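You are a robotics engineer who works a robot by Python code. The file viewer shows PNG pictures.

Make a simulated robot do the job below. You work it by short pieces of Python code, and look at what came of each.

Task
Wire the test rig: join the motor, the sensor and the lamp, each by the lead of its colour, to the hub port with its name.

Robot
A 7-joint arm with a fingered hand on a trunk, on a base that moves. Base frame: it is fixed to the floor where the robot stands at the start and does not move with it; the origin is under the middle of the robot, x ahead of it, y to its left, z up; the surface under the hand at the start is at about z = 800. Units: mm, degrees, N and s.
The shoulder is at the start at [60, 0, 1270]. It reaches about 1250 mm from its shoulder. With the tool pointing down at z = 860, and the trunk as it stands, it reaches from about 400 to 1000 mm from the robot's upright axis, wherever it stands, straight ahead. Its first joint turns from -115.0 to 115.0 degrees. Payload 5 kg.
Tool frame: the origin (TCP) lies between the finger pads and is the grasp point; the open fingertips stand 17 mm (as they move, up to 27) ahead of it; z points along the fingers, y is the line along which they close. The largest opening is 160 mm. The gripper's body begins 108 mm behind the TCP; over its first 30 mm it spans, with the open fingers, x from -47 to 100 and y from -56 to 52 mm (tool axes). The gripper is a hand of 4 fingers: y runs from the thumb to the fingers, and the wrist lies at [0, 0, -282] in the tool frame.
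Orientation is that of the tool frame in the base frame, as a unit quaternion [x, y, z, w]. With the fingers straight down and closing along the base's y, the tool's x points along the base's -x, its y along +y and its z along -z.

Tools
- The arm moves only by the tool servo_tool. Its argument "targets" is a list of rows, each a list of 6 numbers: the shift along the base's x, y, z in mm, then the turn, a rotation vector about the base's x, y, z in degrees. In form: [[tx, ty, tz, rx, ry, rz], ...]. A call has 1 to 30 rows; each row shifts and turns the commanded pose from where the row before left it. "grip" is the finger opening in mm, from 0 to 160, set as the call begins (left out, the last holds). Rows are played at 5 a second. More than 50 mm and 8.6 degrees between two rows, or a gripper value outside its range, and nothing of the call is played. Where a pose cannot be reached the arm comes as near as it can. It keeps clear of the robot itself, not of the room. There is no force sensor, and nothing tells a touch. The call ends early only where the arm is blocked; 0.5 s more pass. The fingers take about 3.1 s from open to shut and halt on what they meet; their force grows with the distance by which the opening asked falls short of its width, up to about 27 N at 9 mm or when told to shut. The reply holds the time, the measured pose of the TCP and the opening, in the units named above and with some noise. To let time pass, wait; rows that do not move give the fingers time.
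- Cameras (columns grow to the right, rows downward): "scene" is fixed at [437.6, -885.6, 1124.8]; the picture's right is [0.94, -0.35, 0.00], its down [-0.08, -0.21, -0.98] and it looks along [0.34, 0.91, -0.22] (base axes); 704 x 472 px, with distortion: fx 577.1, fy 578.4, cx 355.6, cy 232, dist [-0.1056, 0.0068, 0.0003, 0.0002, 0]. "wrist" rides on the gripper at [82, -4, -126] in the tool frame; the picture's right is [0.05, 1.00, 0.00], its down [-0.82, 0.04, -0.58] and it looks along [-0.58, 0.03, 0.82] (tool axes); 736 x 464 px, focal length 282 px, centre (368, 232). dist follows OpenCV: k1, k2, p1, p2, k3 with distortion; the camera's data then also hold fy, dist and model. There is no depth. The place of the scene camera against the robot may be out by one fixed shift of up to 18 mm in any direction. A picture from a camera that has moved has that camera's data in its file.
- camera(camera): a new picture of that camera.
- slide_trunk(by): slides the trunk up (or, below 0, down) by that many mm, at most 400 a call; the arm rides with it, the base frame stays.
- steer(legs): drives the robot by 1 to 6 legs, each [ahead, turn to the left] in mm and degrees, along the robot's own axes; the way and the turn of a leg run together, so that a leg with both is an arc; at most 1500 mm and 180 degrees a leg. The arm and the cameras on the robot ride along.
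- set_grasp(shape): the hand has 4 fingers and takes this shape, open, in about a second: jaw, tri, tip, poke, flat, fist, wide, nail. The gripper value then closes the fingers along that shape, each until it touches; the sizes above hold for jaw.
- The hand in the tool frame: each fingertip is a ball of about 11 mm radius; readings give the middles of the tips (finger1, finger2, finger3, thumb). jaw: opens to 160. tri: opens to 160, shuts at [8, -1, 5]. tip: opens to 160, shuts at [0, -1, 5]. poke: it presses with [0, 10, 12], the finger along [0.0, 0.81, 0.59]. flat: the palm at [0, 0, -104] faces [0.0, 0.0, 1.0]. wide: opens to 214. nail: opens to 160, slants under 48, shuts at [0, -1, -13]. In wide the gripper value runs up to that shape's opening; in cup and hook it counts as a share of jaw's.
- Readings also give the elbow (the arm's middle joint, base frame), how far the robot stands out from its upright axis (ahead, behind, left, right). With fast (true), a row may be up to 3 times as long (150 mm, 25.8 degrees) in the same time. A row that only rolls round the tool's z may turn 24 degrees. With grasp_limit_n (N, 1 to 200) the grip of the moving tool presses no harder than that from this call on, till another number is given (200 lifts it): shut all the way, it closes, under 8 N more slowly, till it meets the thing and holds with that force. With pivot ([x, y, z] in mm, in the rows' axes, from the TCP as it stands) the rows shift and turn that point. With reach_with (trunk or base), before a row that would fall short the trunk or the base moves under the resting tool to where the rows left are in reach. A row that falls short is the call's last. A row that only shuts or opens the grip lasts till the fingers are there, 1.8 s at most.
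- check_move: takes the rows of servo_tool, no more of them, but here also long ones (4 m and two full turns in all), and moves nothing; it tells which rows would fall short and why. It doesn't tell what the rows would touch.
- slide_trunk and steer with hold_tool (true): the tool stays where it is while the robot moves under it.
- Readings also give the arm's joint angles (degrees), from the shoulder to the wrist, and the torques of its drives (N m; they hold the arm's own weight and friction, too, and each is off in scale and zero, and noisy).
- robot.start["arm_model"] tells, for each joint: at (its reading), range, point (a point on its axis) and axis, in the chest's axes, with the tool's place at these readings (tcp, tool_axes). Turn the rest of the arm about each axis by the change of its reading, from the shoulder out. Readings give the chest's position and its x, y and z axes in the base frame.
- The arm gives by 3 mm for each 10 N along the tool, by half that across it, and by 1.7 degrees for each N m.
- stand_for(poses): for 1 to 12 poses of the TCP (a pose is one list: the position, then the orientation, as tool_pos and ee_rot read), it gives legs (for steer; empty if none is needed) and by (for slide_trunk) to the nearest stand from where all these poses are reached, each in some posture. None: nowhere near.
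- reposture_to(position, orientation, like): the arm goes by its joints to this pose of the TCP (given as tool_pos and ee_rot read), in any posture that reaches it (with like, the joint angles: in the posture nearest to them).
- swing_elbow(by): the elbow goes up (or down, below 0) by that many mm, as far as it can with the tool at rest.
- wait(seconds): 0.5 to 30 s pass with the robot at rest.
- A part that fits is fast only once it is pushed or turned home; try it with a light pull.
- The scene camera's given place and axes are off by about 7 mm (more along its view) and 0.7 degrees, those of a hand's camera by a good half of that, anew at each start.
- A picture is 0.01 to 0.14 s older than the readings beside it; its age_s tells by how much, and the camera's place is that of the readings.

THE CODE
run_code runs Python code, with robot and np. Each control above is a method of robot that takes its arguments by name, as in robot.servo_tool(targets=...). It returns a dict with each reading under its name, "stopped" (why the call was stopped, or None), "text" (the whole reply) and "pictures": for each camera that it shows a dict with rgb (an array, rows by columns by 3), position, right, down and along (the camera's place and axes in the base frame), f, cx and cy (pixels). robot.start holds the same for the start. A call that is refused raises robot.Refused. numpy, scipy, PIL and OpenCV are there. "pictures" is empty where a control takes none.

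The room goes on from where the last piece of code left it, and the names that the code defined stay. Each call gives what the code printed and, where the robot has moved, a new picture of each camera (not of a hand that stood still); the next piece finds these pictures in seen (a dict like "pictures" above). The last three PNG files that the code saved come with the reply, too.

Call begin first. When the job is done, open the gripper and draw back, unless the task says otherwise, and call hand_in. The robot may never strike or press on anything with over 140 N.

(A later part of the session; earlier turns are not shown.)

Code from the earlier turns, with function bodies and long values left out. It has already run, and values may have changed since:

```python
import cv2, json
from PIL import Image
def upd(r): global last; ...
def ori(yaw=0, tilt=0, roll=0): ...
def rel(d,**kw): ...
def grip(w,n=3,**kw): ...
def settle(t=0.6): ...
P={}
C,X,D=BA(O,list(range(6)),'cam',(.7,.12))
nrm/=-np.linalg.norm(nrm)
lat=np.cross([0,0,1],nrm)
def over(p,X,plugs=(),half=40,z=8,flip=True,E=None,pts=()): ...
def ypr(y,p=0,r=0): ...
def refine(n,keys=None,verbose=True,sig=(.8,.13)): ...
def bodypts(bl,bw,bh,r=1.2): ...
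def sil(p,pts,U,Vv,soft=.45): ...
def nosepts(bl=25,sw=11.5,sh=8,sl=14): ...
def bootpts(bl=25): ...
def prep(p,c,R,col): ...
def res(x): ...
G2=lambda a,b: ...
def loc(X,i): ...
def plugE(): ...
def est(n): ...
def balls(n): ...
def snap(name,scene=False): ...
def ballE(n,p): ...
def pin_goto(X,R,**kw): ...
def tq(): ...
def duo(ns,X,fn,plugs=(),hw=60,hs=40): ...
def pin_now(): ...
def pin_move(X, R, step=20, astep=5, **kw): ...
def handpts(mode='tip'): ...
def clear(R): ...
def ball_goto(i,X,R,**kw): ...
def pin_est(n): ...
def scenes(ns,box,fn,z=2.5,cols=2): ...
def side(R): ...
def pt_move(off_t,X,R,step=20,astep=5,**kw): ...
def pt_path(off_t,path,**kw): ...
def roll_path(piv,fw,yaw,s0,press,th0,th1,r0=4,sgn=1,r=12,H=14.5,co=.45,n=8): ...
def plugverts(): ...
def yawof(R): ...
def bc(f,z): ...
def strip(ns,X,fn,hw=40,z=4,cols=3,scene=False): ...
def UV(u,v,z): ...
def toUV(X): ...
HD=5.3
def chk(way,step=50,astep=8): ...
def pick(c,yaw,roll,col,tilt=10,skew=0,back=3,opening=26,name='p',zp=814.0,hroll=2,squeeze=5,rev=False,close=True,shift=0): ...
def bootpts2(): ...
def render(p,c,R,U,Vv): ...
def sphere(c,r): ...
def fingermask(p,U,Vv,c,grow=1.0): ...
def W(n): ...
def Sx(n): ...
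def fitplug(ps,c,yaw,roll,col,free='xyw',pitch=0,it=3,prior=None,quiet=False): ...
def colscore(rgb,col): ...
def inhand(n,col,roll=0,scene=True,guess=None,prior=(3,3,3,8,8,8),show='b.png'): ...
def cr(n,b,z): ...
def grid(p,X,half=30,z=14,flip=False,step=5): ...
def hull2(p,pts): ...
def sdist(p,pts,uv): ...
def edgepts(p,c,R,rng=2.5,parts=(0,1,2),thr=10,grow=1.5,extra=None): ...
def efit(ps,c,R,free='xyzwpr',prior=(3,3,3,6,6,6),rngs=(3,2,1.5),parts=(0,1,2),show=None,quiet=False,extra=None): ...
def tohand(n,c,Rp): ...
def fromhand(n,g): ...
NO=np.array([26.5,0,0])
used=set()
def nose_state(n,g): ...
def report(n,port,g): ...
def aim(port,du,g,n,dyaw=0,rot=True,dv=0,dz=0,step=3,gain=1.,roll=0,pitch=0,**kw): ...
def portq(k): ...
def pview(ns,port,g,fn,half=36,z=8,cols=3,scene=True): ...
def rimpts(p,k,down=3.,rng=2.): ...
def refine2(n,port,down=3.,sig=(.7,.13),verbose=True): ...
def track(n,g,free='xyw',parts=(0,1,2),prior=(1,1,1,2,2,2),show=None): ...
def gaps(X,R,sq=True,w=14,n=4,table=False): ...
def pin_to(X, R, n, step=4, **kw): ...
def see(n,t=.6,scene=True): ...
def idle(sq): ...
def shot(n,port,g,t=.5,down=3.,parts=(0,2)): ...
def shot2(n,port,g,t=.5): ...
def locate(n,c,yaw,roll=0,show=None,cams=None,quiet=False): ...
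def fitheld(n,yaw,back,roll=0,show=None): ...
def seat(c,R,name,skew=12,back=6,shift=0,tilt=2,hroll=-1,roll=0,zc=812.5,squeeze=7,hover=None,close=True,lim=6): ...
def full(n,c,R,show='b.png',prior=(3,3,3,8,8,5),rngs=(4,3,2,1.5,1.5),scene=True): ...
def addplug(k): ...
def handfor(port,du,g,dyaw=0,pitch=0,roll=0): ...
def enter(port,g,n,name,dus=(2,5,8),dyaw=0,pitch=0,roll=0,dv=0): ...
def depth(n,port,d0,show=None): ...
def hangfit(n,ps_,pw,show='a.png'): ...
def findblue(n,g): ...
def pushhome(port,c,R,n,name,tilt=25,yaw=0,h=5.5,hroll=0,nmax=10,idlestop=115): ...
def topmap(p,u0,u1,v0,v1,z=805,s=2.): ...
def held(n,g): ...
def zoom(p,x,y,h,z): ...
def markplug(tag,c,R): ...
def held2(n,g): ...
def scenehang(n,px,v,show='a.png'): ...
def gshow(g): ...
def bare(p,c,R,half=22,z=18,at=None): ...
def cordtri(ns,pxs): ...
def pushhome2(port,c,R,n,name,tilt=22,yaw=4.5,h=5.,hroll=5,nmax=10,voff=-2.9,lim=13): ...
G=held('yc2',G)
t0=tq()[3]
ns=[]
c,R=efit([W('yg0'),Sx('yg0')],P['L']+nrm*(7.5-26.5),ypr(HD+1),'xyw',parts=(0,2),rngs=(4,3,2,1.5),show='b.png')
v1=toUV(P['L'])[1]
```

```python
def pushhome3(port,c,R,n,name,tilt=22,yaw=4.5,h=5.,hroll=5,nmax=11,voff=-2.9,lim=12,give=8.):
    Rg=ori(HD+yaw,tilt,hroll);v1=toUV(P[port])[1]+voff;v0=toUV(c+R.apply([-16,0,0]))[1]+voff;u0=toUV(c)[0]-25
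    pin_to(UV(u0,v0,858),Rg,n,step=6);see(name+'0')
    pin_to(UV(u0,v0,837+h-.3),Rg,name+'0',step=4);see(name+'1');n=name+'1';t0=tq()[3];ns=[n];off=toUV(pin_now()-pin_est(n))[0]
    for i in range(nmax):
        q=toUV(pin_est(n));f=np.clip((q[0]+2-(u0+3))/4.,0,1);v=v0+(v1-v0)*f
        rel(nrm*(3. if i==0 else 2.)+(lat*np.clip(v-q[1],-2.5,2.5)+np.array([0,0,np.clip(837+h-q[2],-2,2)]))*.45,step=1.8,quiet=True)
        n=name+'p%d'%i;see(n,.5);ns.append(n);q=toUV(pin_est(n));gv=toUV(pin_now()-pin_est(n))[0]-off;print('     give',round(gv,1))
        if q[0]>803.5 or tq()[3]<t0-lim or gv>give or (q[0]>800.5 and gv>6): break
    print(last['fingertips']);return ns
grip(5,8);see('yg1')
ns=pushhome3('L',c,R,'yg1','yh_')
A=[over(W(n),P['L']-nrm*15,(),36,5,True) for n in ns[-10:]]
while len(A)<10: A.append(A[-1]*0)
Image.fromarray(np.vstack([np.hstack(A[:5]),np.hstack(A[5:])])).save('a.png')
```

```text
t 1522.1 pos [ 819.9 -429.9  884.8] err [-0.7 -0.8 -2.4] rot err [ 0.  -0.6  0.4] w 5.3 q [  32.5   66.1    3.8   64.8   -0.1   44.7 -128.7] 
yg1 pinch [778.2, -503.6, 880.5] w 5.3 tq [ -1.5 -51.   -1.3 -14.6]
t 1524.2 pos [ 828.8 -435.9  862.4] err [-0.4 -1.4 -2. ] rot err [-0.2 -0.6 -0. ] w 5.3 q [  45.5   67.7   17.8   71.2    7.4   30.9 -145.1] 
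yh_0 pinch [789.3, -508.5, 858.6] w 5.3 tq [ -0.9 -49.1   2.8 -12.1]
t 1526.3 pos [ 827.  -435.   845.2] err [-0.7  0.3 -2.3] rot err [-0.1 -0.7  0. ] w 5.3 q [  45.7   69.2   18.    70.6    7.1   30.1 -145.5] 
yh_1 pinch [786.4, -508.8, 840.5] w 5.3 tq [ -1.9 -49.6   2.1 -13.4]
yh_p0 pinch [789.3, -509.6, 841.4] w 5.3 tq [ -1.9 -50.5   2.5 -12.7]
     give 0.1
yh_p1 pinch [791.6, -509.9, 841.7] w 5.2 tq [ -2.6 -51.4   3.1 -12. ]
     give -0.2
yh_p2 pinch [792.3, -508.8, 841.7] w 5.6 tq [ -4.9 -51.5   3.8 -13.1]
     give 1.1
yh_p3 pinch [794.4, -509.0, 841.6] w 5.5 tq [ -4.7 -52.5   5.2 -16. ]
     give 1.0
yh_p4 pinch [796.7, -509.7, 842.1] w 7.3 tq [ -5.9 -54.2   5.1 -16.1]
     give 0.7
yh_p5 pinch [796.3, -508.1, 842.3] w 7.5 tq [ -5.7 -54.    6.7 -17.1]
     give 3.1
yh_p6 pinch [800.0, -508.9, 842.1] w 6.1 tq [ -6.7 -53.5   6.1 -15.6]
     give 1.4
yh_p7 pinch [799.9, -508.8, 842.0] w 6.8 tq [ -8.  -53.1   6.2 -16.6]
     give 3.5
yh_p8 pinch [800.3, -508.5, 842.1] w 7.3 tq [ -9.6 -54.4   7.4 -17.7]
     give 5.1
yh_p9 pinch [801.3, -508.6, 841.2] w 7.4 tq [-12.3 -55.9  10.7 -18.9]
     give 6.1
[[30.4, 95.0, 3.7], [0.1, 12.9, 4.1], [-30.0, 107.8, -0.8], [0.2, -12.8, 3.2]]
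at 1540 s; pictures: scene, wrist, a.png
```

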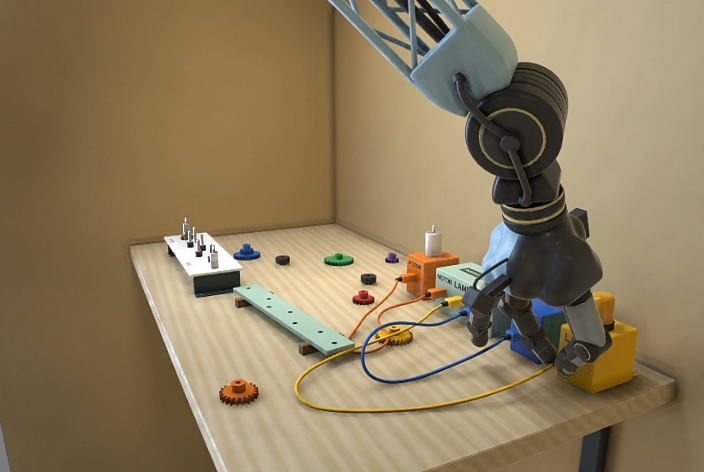

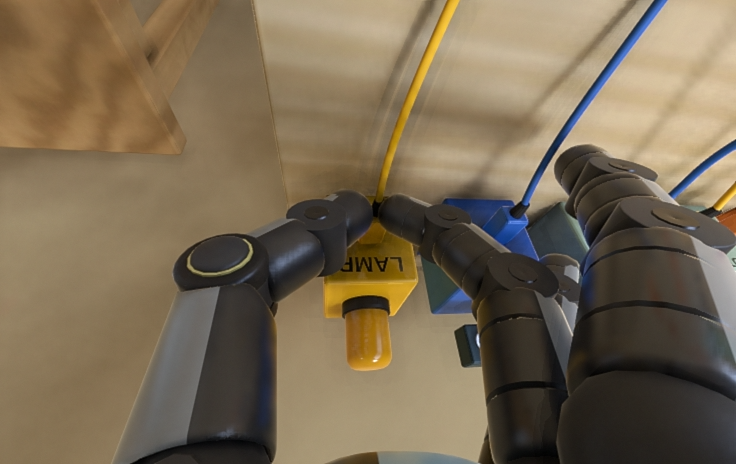

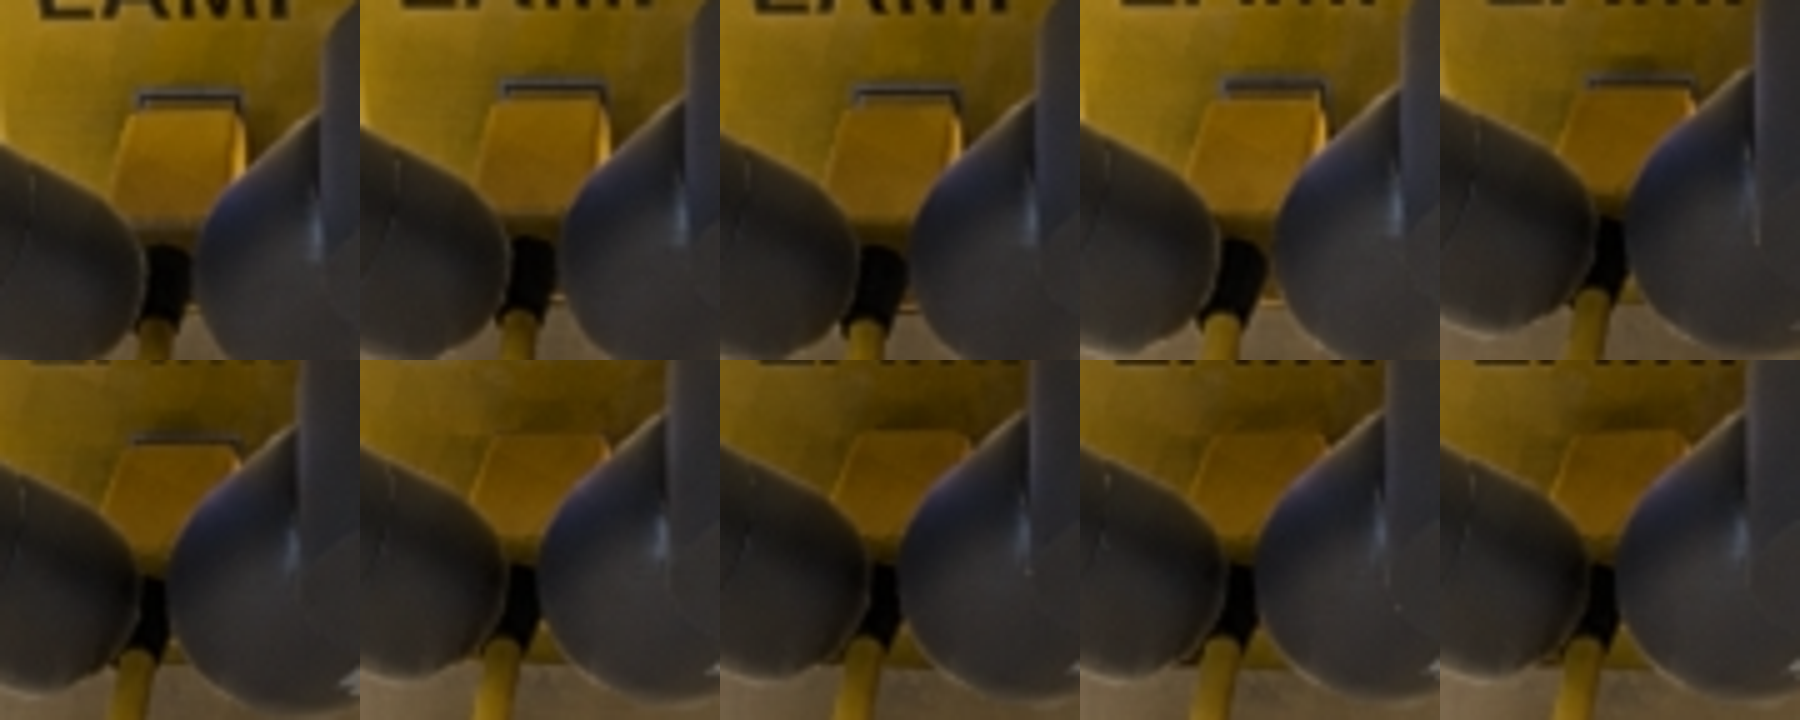

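```python
rel(-nrm*10+np.array([0,0,1]),step=3,quiet=True);grip(14,3)
rel(-nrm*7+np.array([0,0,16]),step=4,quiet=True);grip(60,5);addplug('L')
pin_move(UV(775,-505,900),ori(HD,3,0),step=8)
R0=ori(HD,0,0)
pin_move(UV(790,-490,960),R0,step=15)
print(gaps(UV(840,-465,955),R0,False,60,n=3),gaps(UV(840,-290,955),R0,False,60,n=3),gaps(UV(840,-180,955),R0,False,60,n=3))
ims=[]
for i,(v,ks) in enumerate(((-505,['L']),(-420,['S']),(-320,['hS','hL']),(-241,['hM']),(-160,['M']))):
    pin_move(UV(838,v,958),R0,step=20);n='fin%d'%i;settle(.7);snap(n,True);D[n]=np.zeros(6)
    for k in ks: ims.append(over(W(n),P[k]-nrm*10,(),26,11,True))
Image.fromarray(np.vstack([np.hstack(ims[:3]),np.hstack(ims[3:])])).save('b.png')
```

```text
t 1542.6 pos [ 839.7 -432.4  846.5] err [ 1.2  0.1 -3.1] rot err [-0.1 -0.8  0. ] w 14.0 q [  44.8   69.7   17.9   69.1    6.7   30.9 -144.4] 
t 1546.1 pos [ 832.3 -433.4  861.7] err [ 0.8 -0.3 -3.9] rot err [-0.1 -0.8  0. ] w 59.5 q [  45.5   67.9   18.2   70.8    6.6   31.  -144.4] 
t 1547.8 pos [ 817.9 -430.6  902.1] err [-0.1 -0.3 -3.1] rot err [-0.  -0.7  0.3] w 59.5 q [  31.5   65.3    2.3   63.8    0.1   48.  -126.3] 
t 1549.2 pos [ 831.4 -413.1  962.6] err [-0.4  0.9 -2.6] rot err [ 0.1 -0.7  0.3] w 59.5 q [  28.5   62.5    0.4   60.7    0.1   56.2 -124. ] 
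[(24.9, 'th', 'bulb'), (28.5, 'f', 'head'), (42.1, 'fD', 'head')] [(39.2, 'iF', 'can'), (53.4, 'iR', 'can'), (59.8, 'iFd', 'can')] [(21.9, 'f', 'can'), (39.9, 'fD', 'can'), (47.9, 'th', 'can')]
t 1550.3 pos [ 880.  -422.4  961.2] err [-1.   2.1 -2. ] rot err [ 0.1 -0.6  0.3] w 59.5 q [  27.6   70.2    0.6   44.7   -0.2   64.7 -122.9] 
t 1552.4 pos [ 872.6 -339.3  960.2] err [-0.5  0.5 -3. ] rot err [ 0.2 -0.8  0.2] w 59.5 q [  23.2   63.3    0.9   59.3   -0.6   56.7 -118. ] 
t 1554.6 pos [ 865.4 -240.6  959.4] err [ 1.5 -0.3 -3.8] rot err [ 0.2 -0.8  0.3] w 59.5 q [  16.7   58.5    0.    70.     0.4   50.8 -112.5] 
t 1556.6 pos [ 857.2 -163.2  960.5] err [ 0.6 -1.6 -2.7] rot err [ 0.2 -0.8  0.3] w 59.5 q [  11.8   55.7    0.3   75.9    0.    47.6 -107.2] 
t 1558.7 pos [848.9 -79.2 958.6] err [-0.2  1.7 -4.6] rot err [ 0.2 -0.8  0.2] w 59.7 q [   5.4   53.8   -0.7   80.3    0.9   45.2 -102. ]
at 1559 s; pictures: scene, wrist, b.png
```

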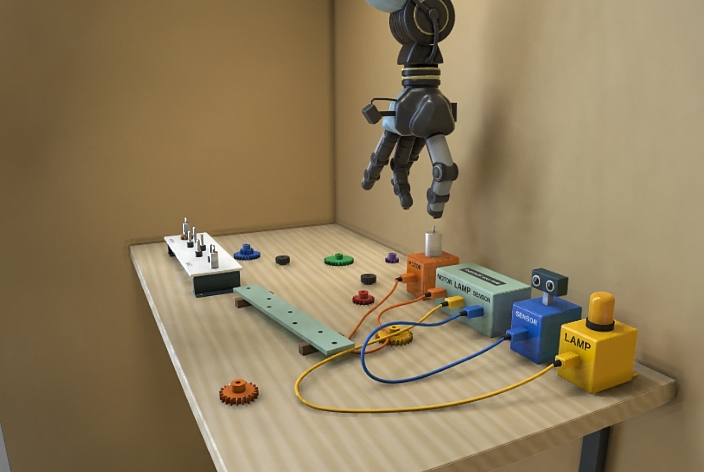

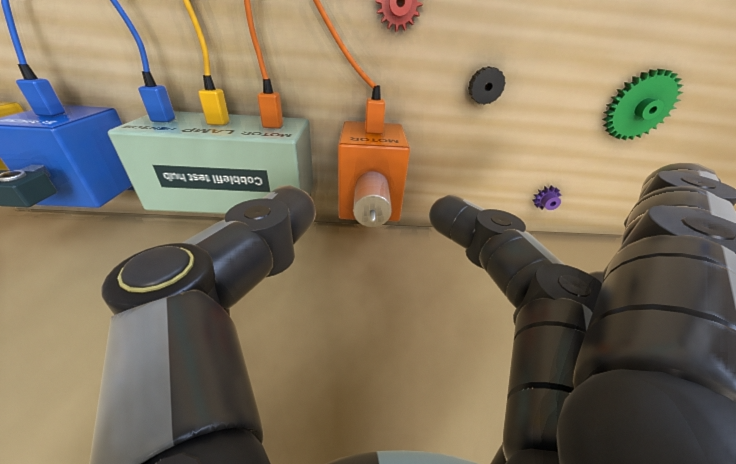

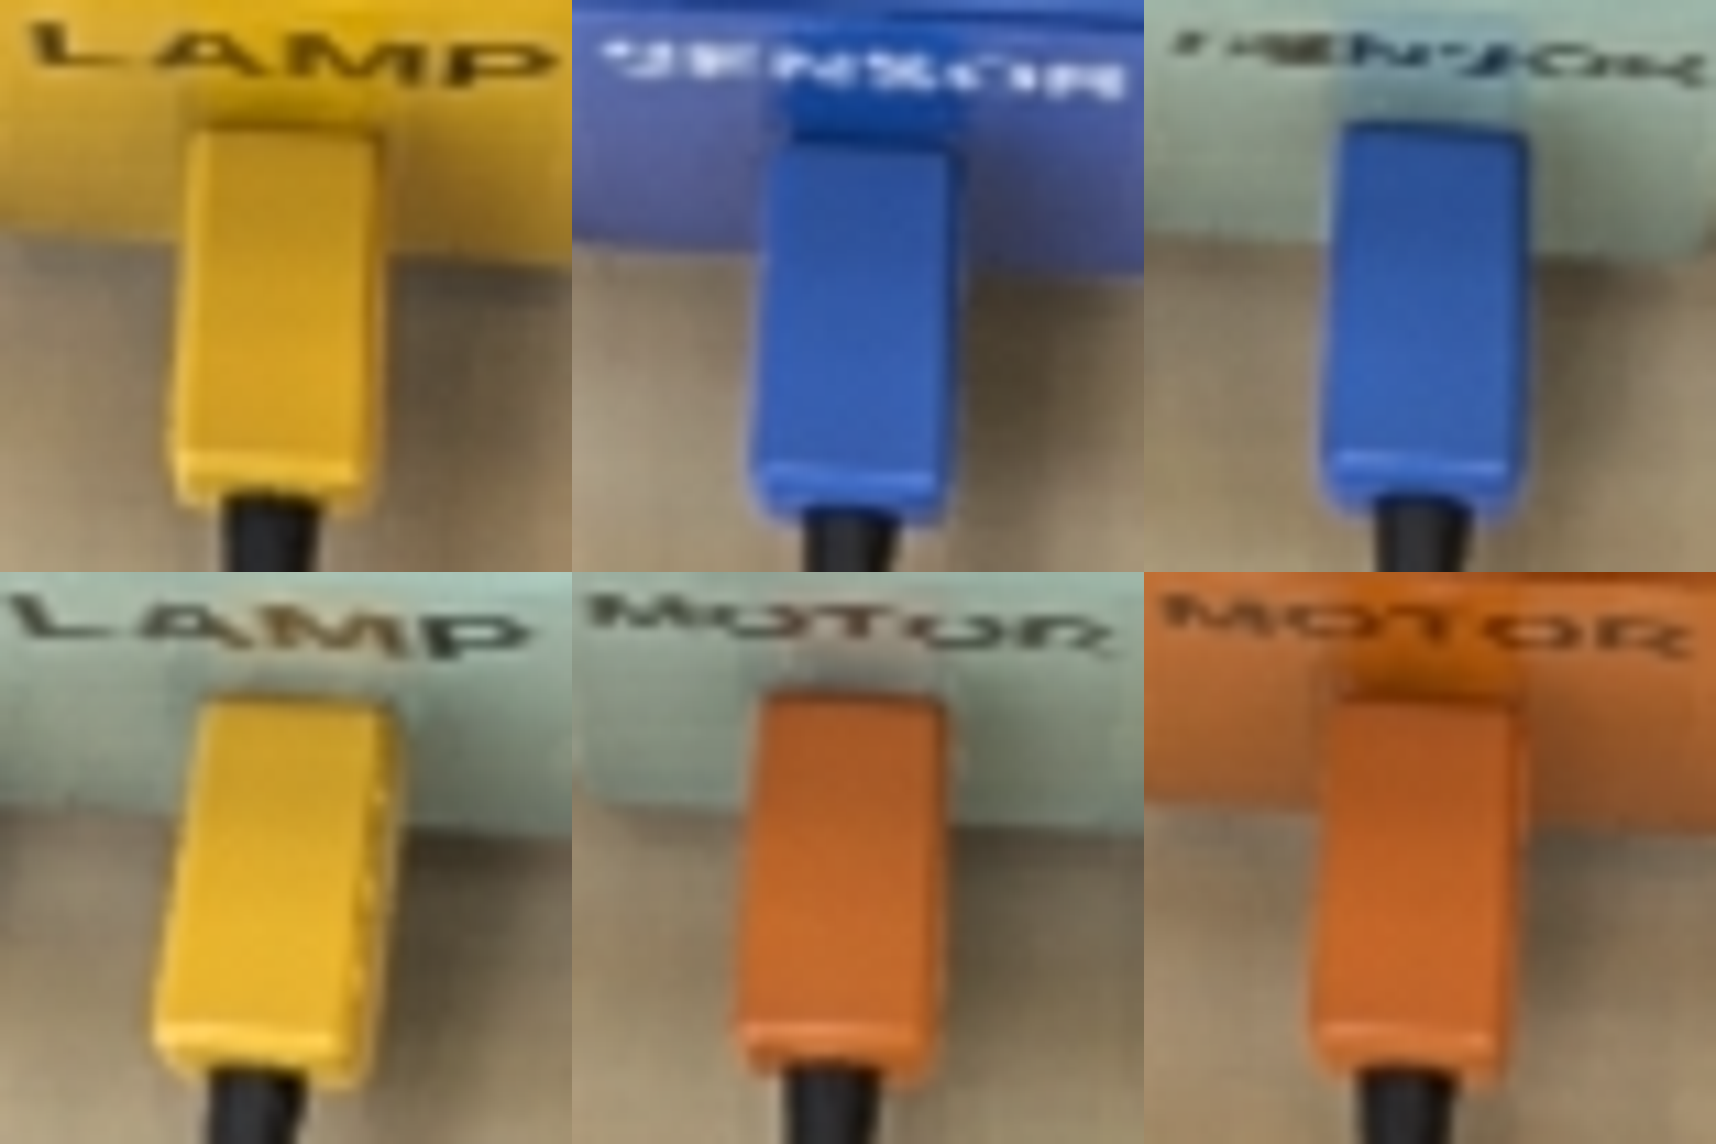

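```python
pin_move(UV(740,-200,1060),R0,step=30)
pin_move(UV(620,-300,1100),ori(HD,-8,0),step=30);grip(120,8);settle(1.0);snap('end',True);D['end']=np.zeros(6)
s0=robot.start['pictures']['scene']['rgb'];s1=Sx('end')['rgb']
def cz(a,x0,y0,x1,y1,z): return cv2.resize(np.ascontiguousarray(a[y0:y1,x0:x1]),None,fx=z,fy=z,interpolation=cv2.INTER_CUBIC)
Image.fromarray(np.vstack([cz(s0,150,205,660,425,3.2),cz(s1,150,205,660,425,3.2)])).save('a.png')
Image.fromarray(np.vstack([np.hstack([cz(a,x-24,y-18,x+24,y+18,9) for x,y in((238,392),(396,336),(368,279),(363,297))]) for a in(s0,s1)])).save('b.png')
```

```text
t 1561.1 pos [ 755.8 -129.6 1060.6] err [ 0.6  0.2 -4.6] rot err [ 0.3 -0.8  0.3] w 59.7 q [  10.    38.4   -0.9   96.     1.2   44.8 -107.2] 
t 1562.8 pos [ 646.3 -238.2 1101.5] err [ 0.6  2.2 -3.6] rot err [ 0.3 -0.8  0.1] w 59.7 q [  18.7   32.1   -2.8  101.7   -1.9   52.8 -115.3] 
t 1565.8 pos [ 646.2 -238.4 1101.7] err [ 0.5  2.  -3.4] rot err [ 0.2 -0.8  0.1] w 117.9 q [  18.6   32.2   -2.9  101.6   -2.    52.8 -115.2]
at 1567 s; pictures: scene, wrist, a.png, b.png
```

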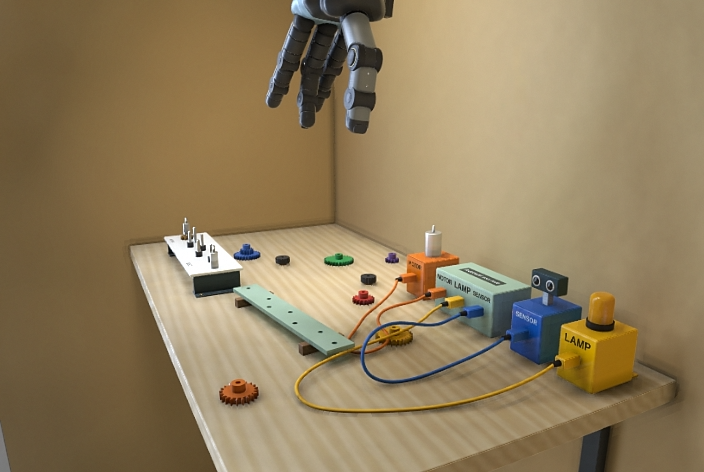

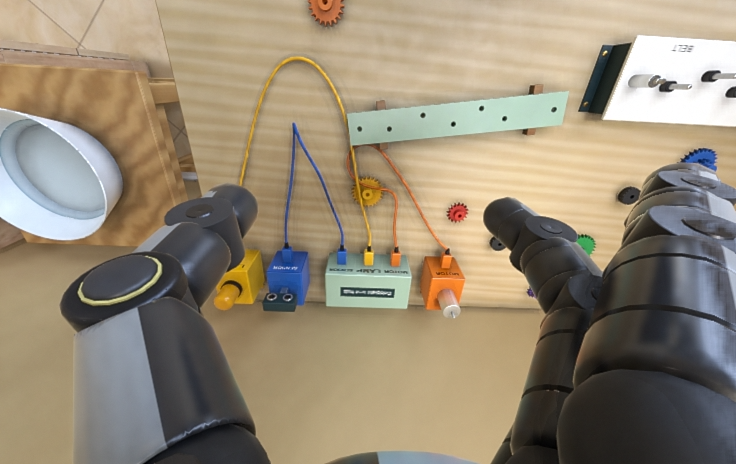

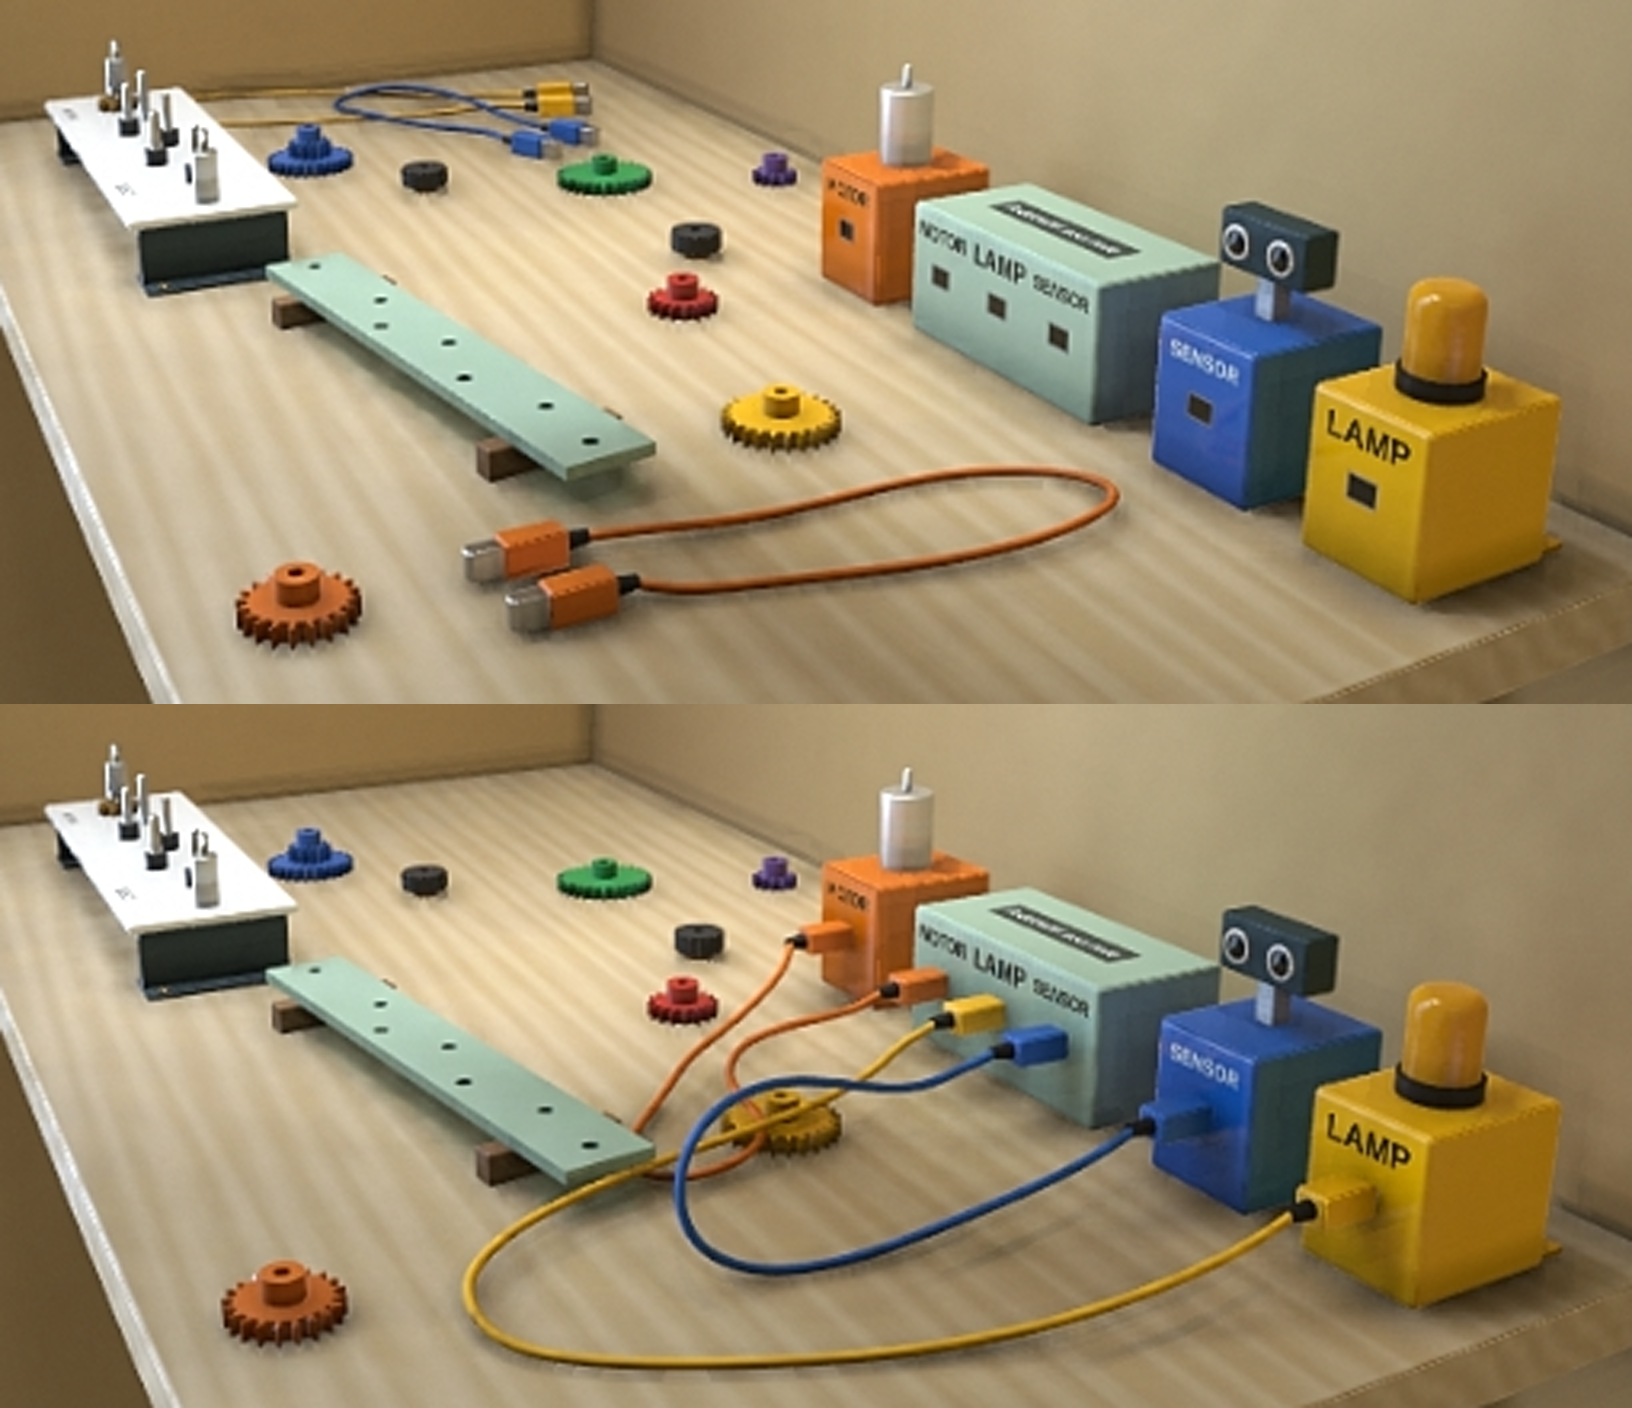

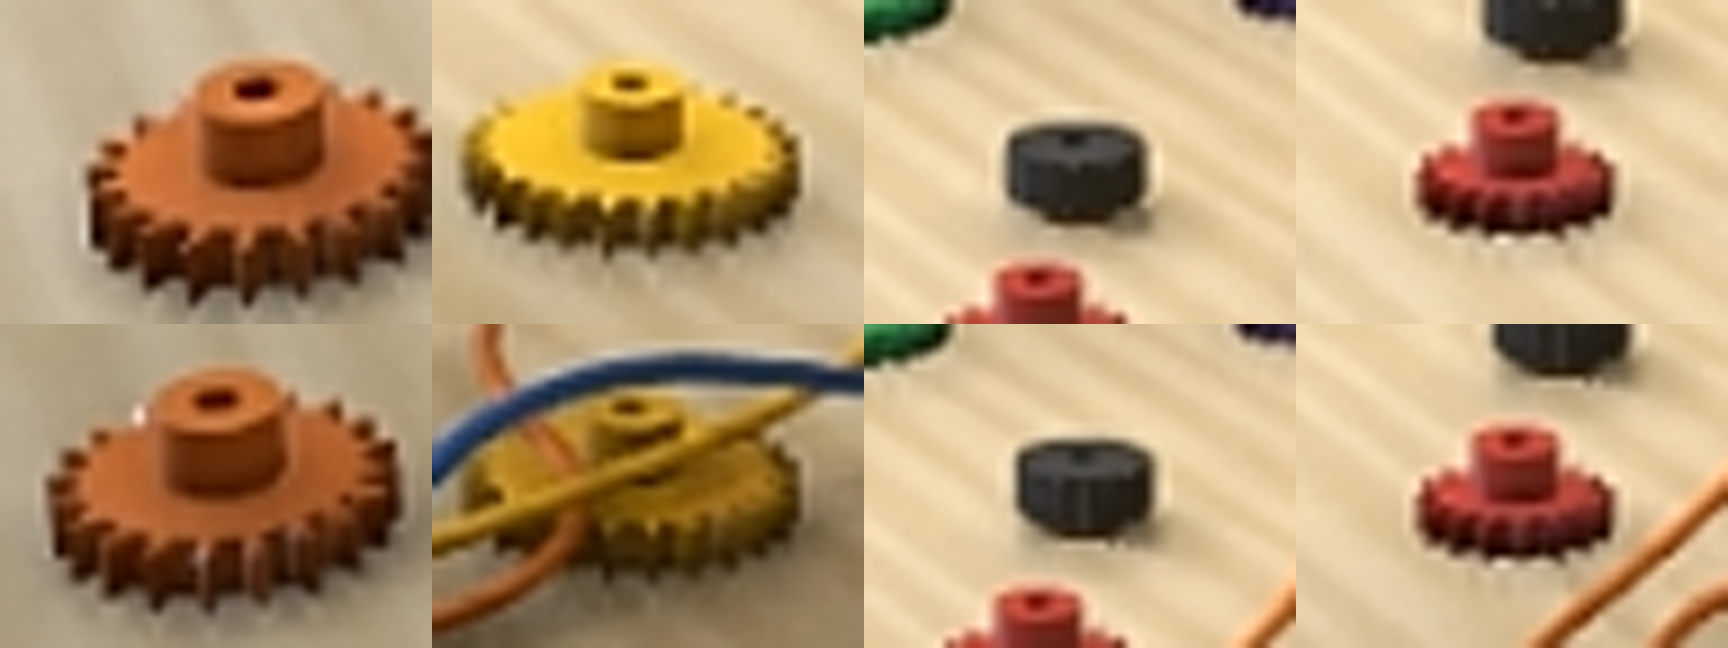

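Request:
hand_in()

```text
Handed in.
```

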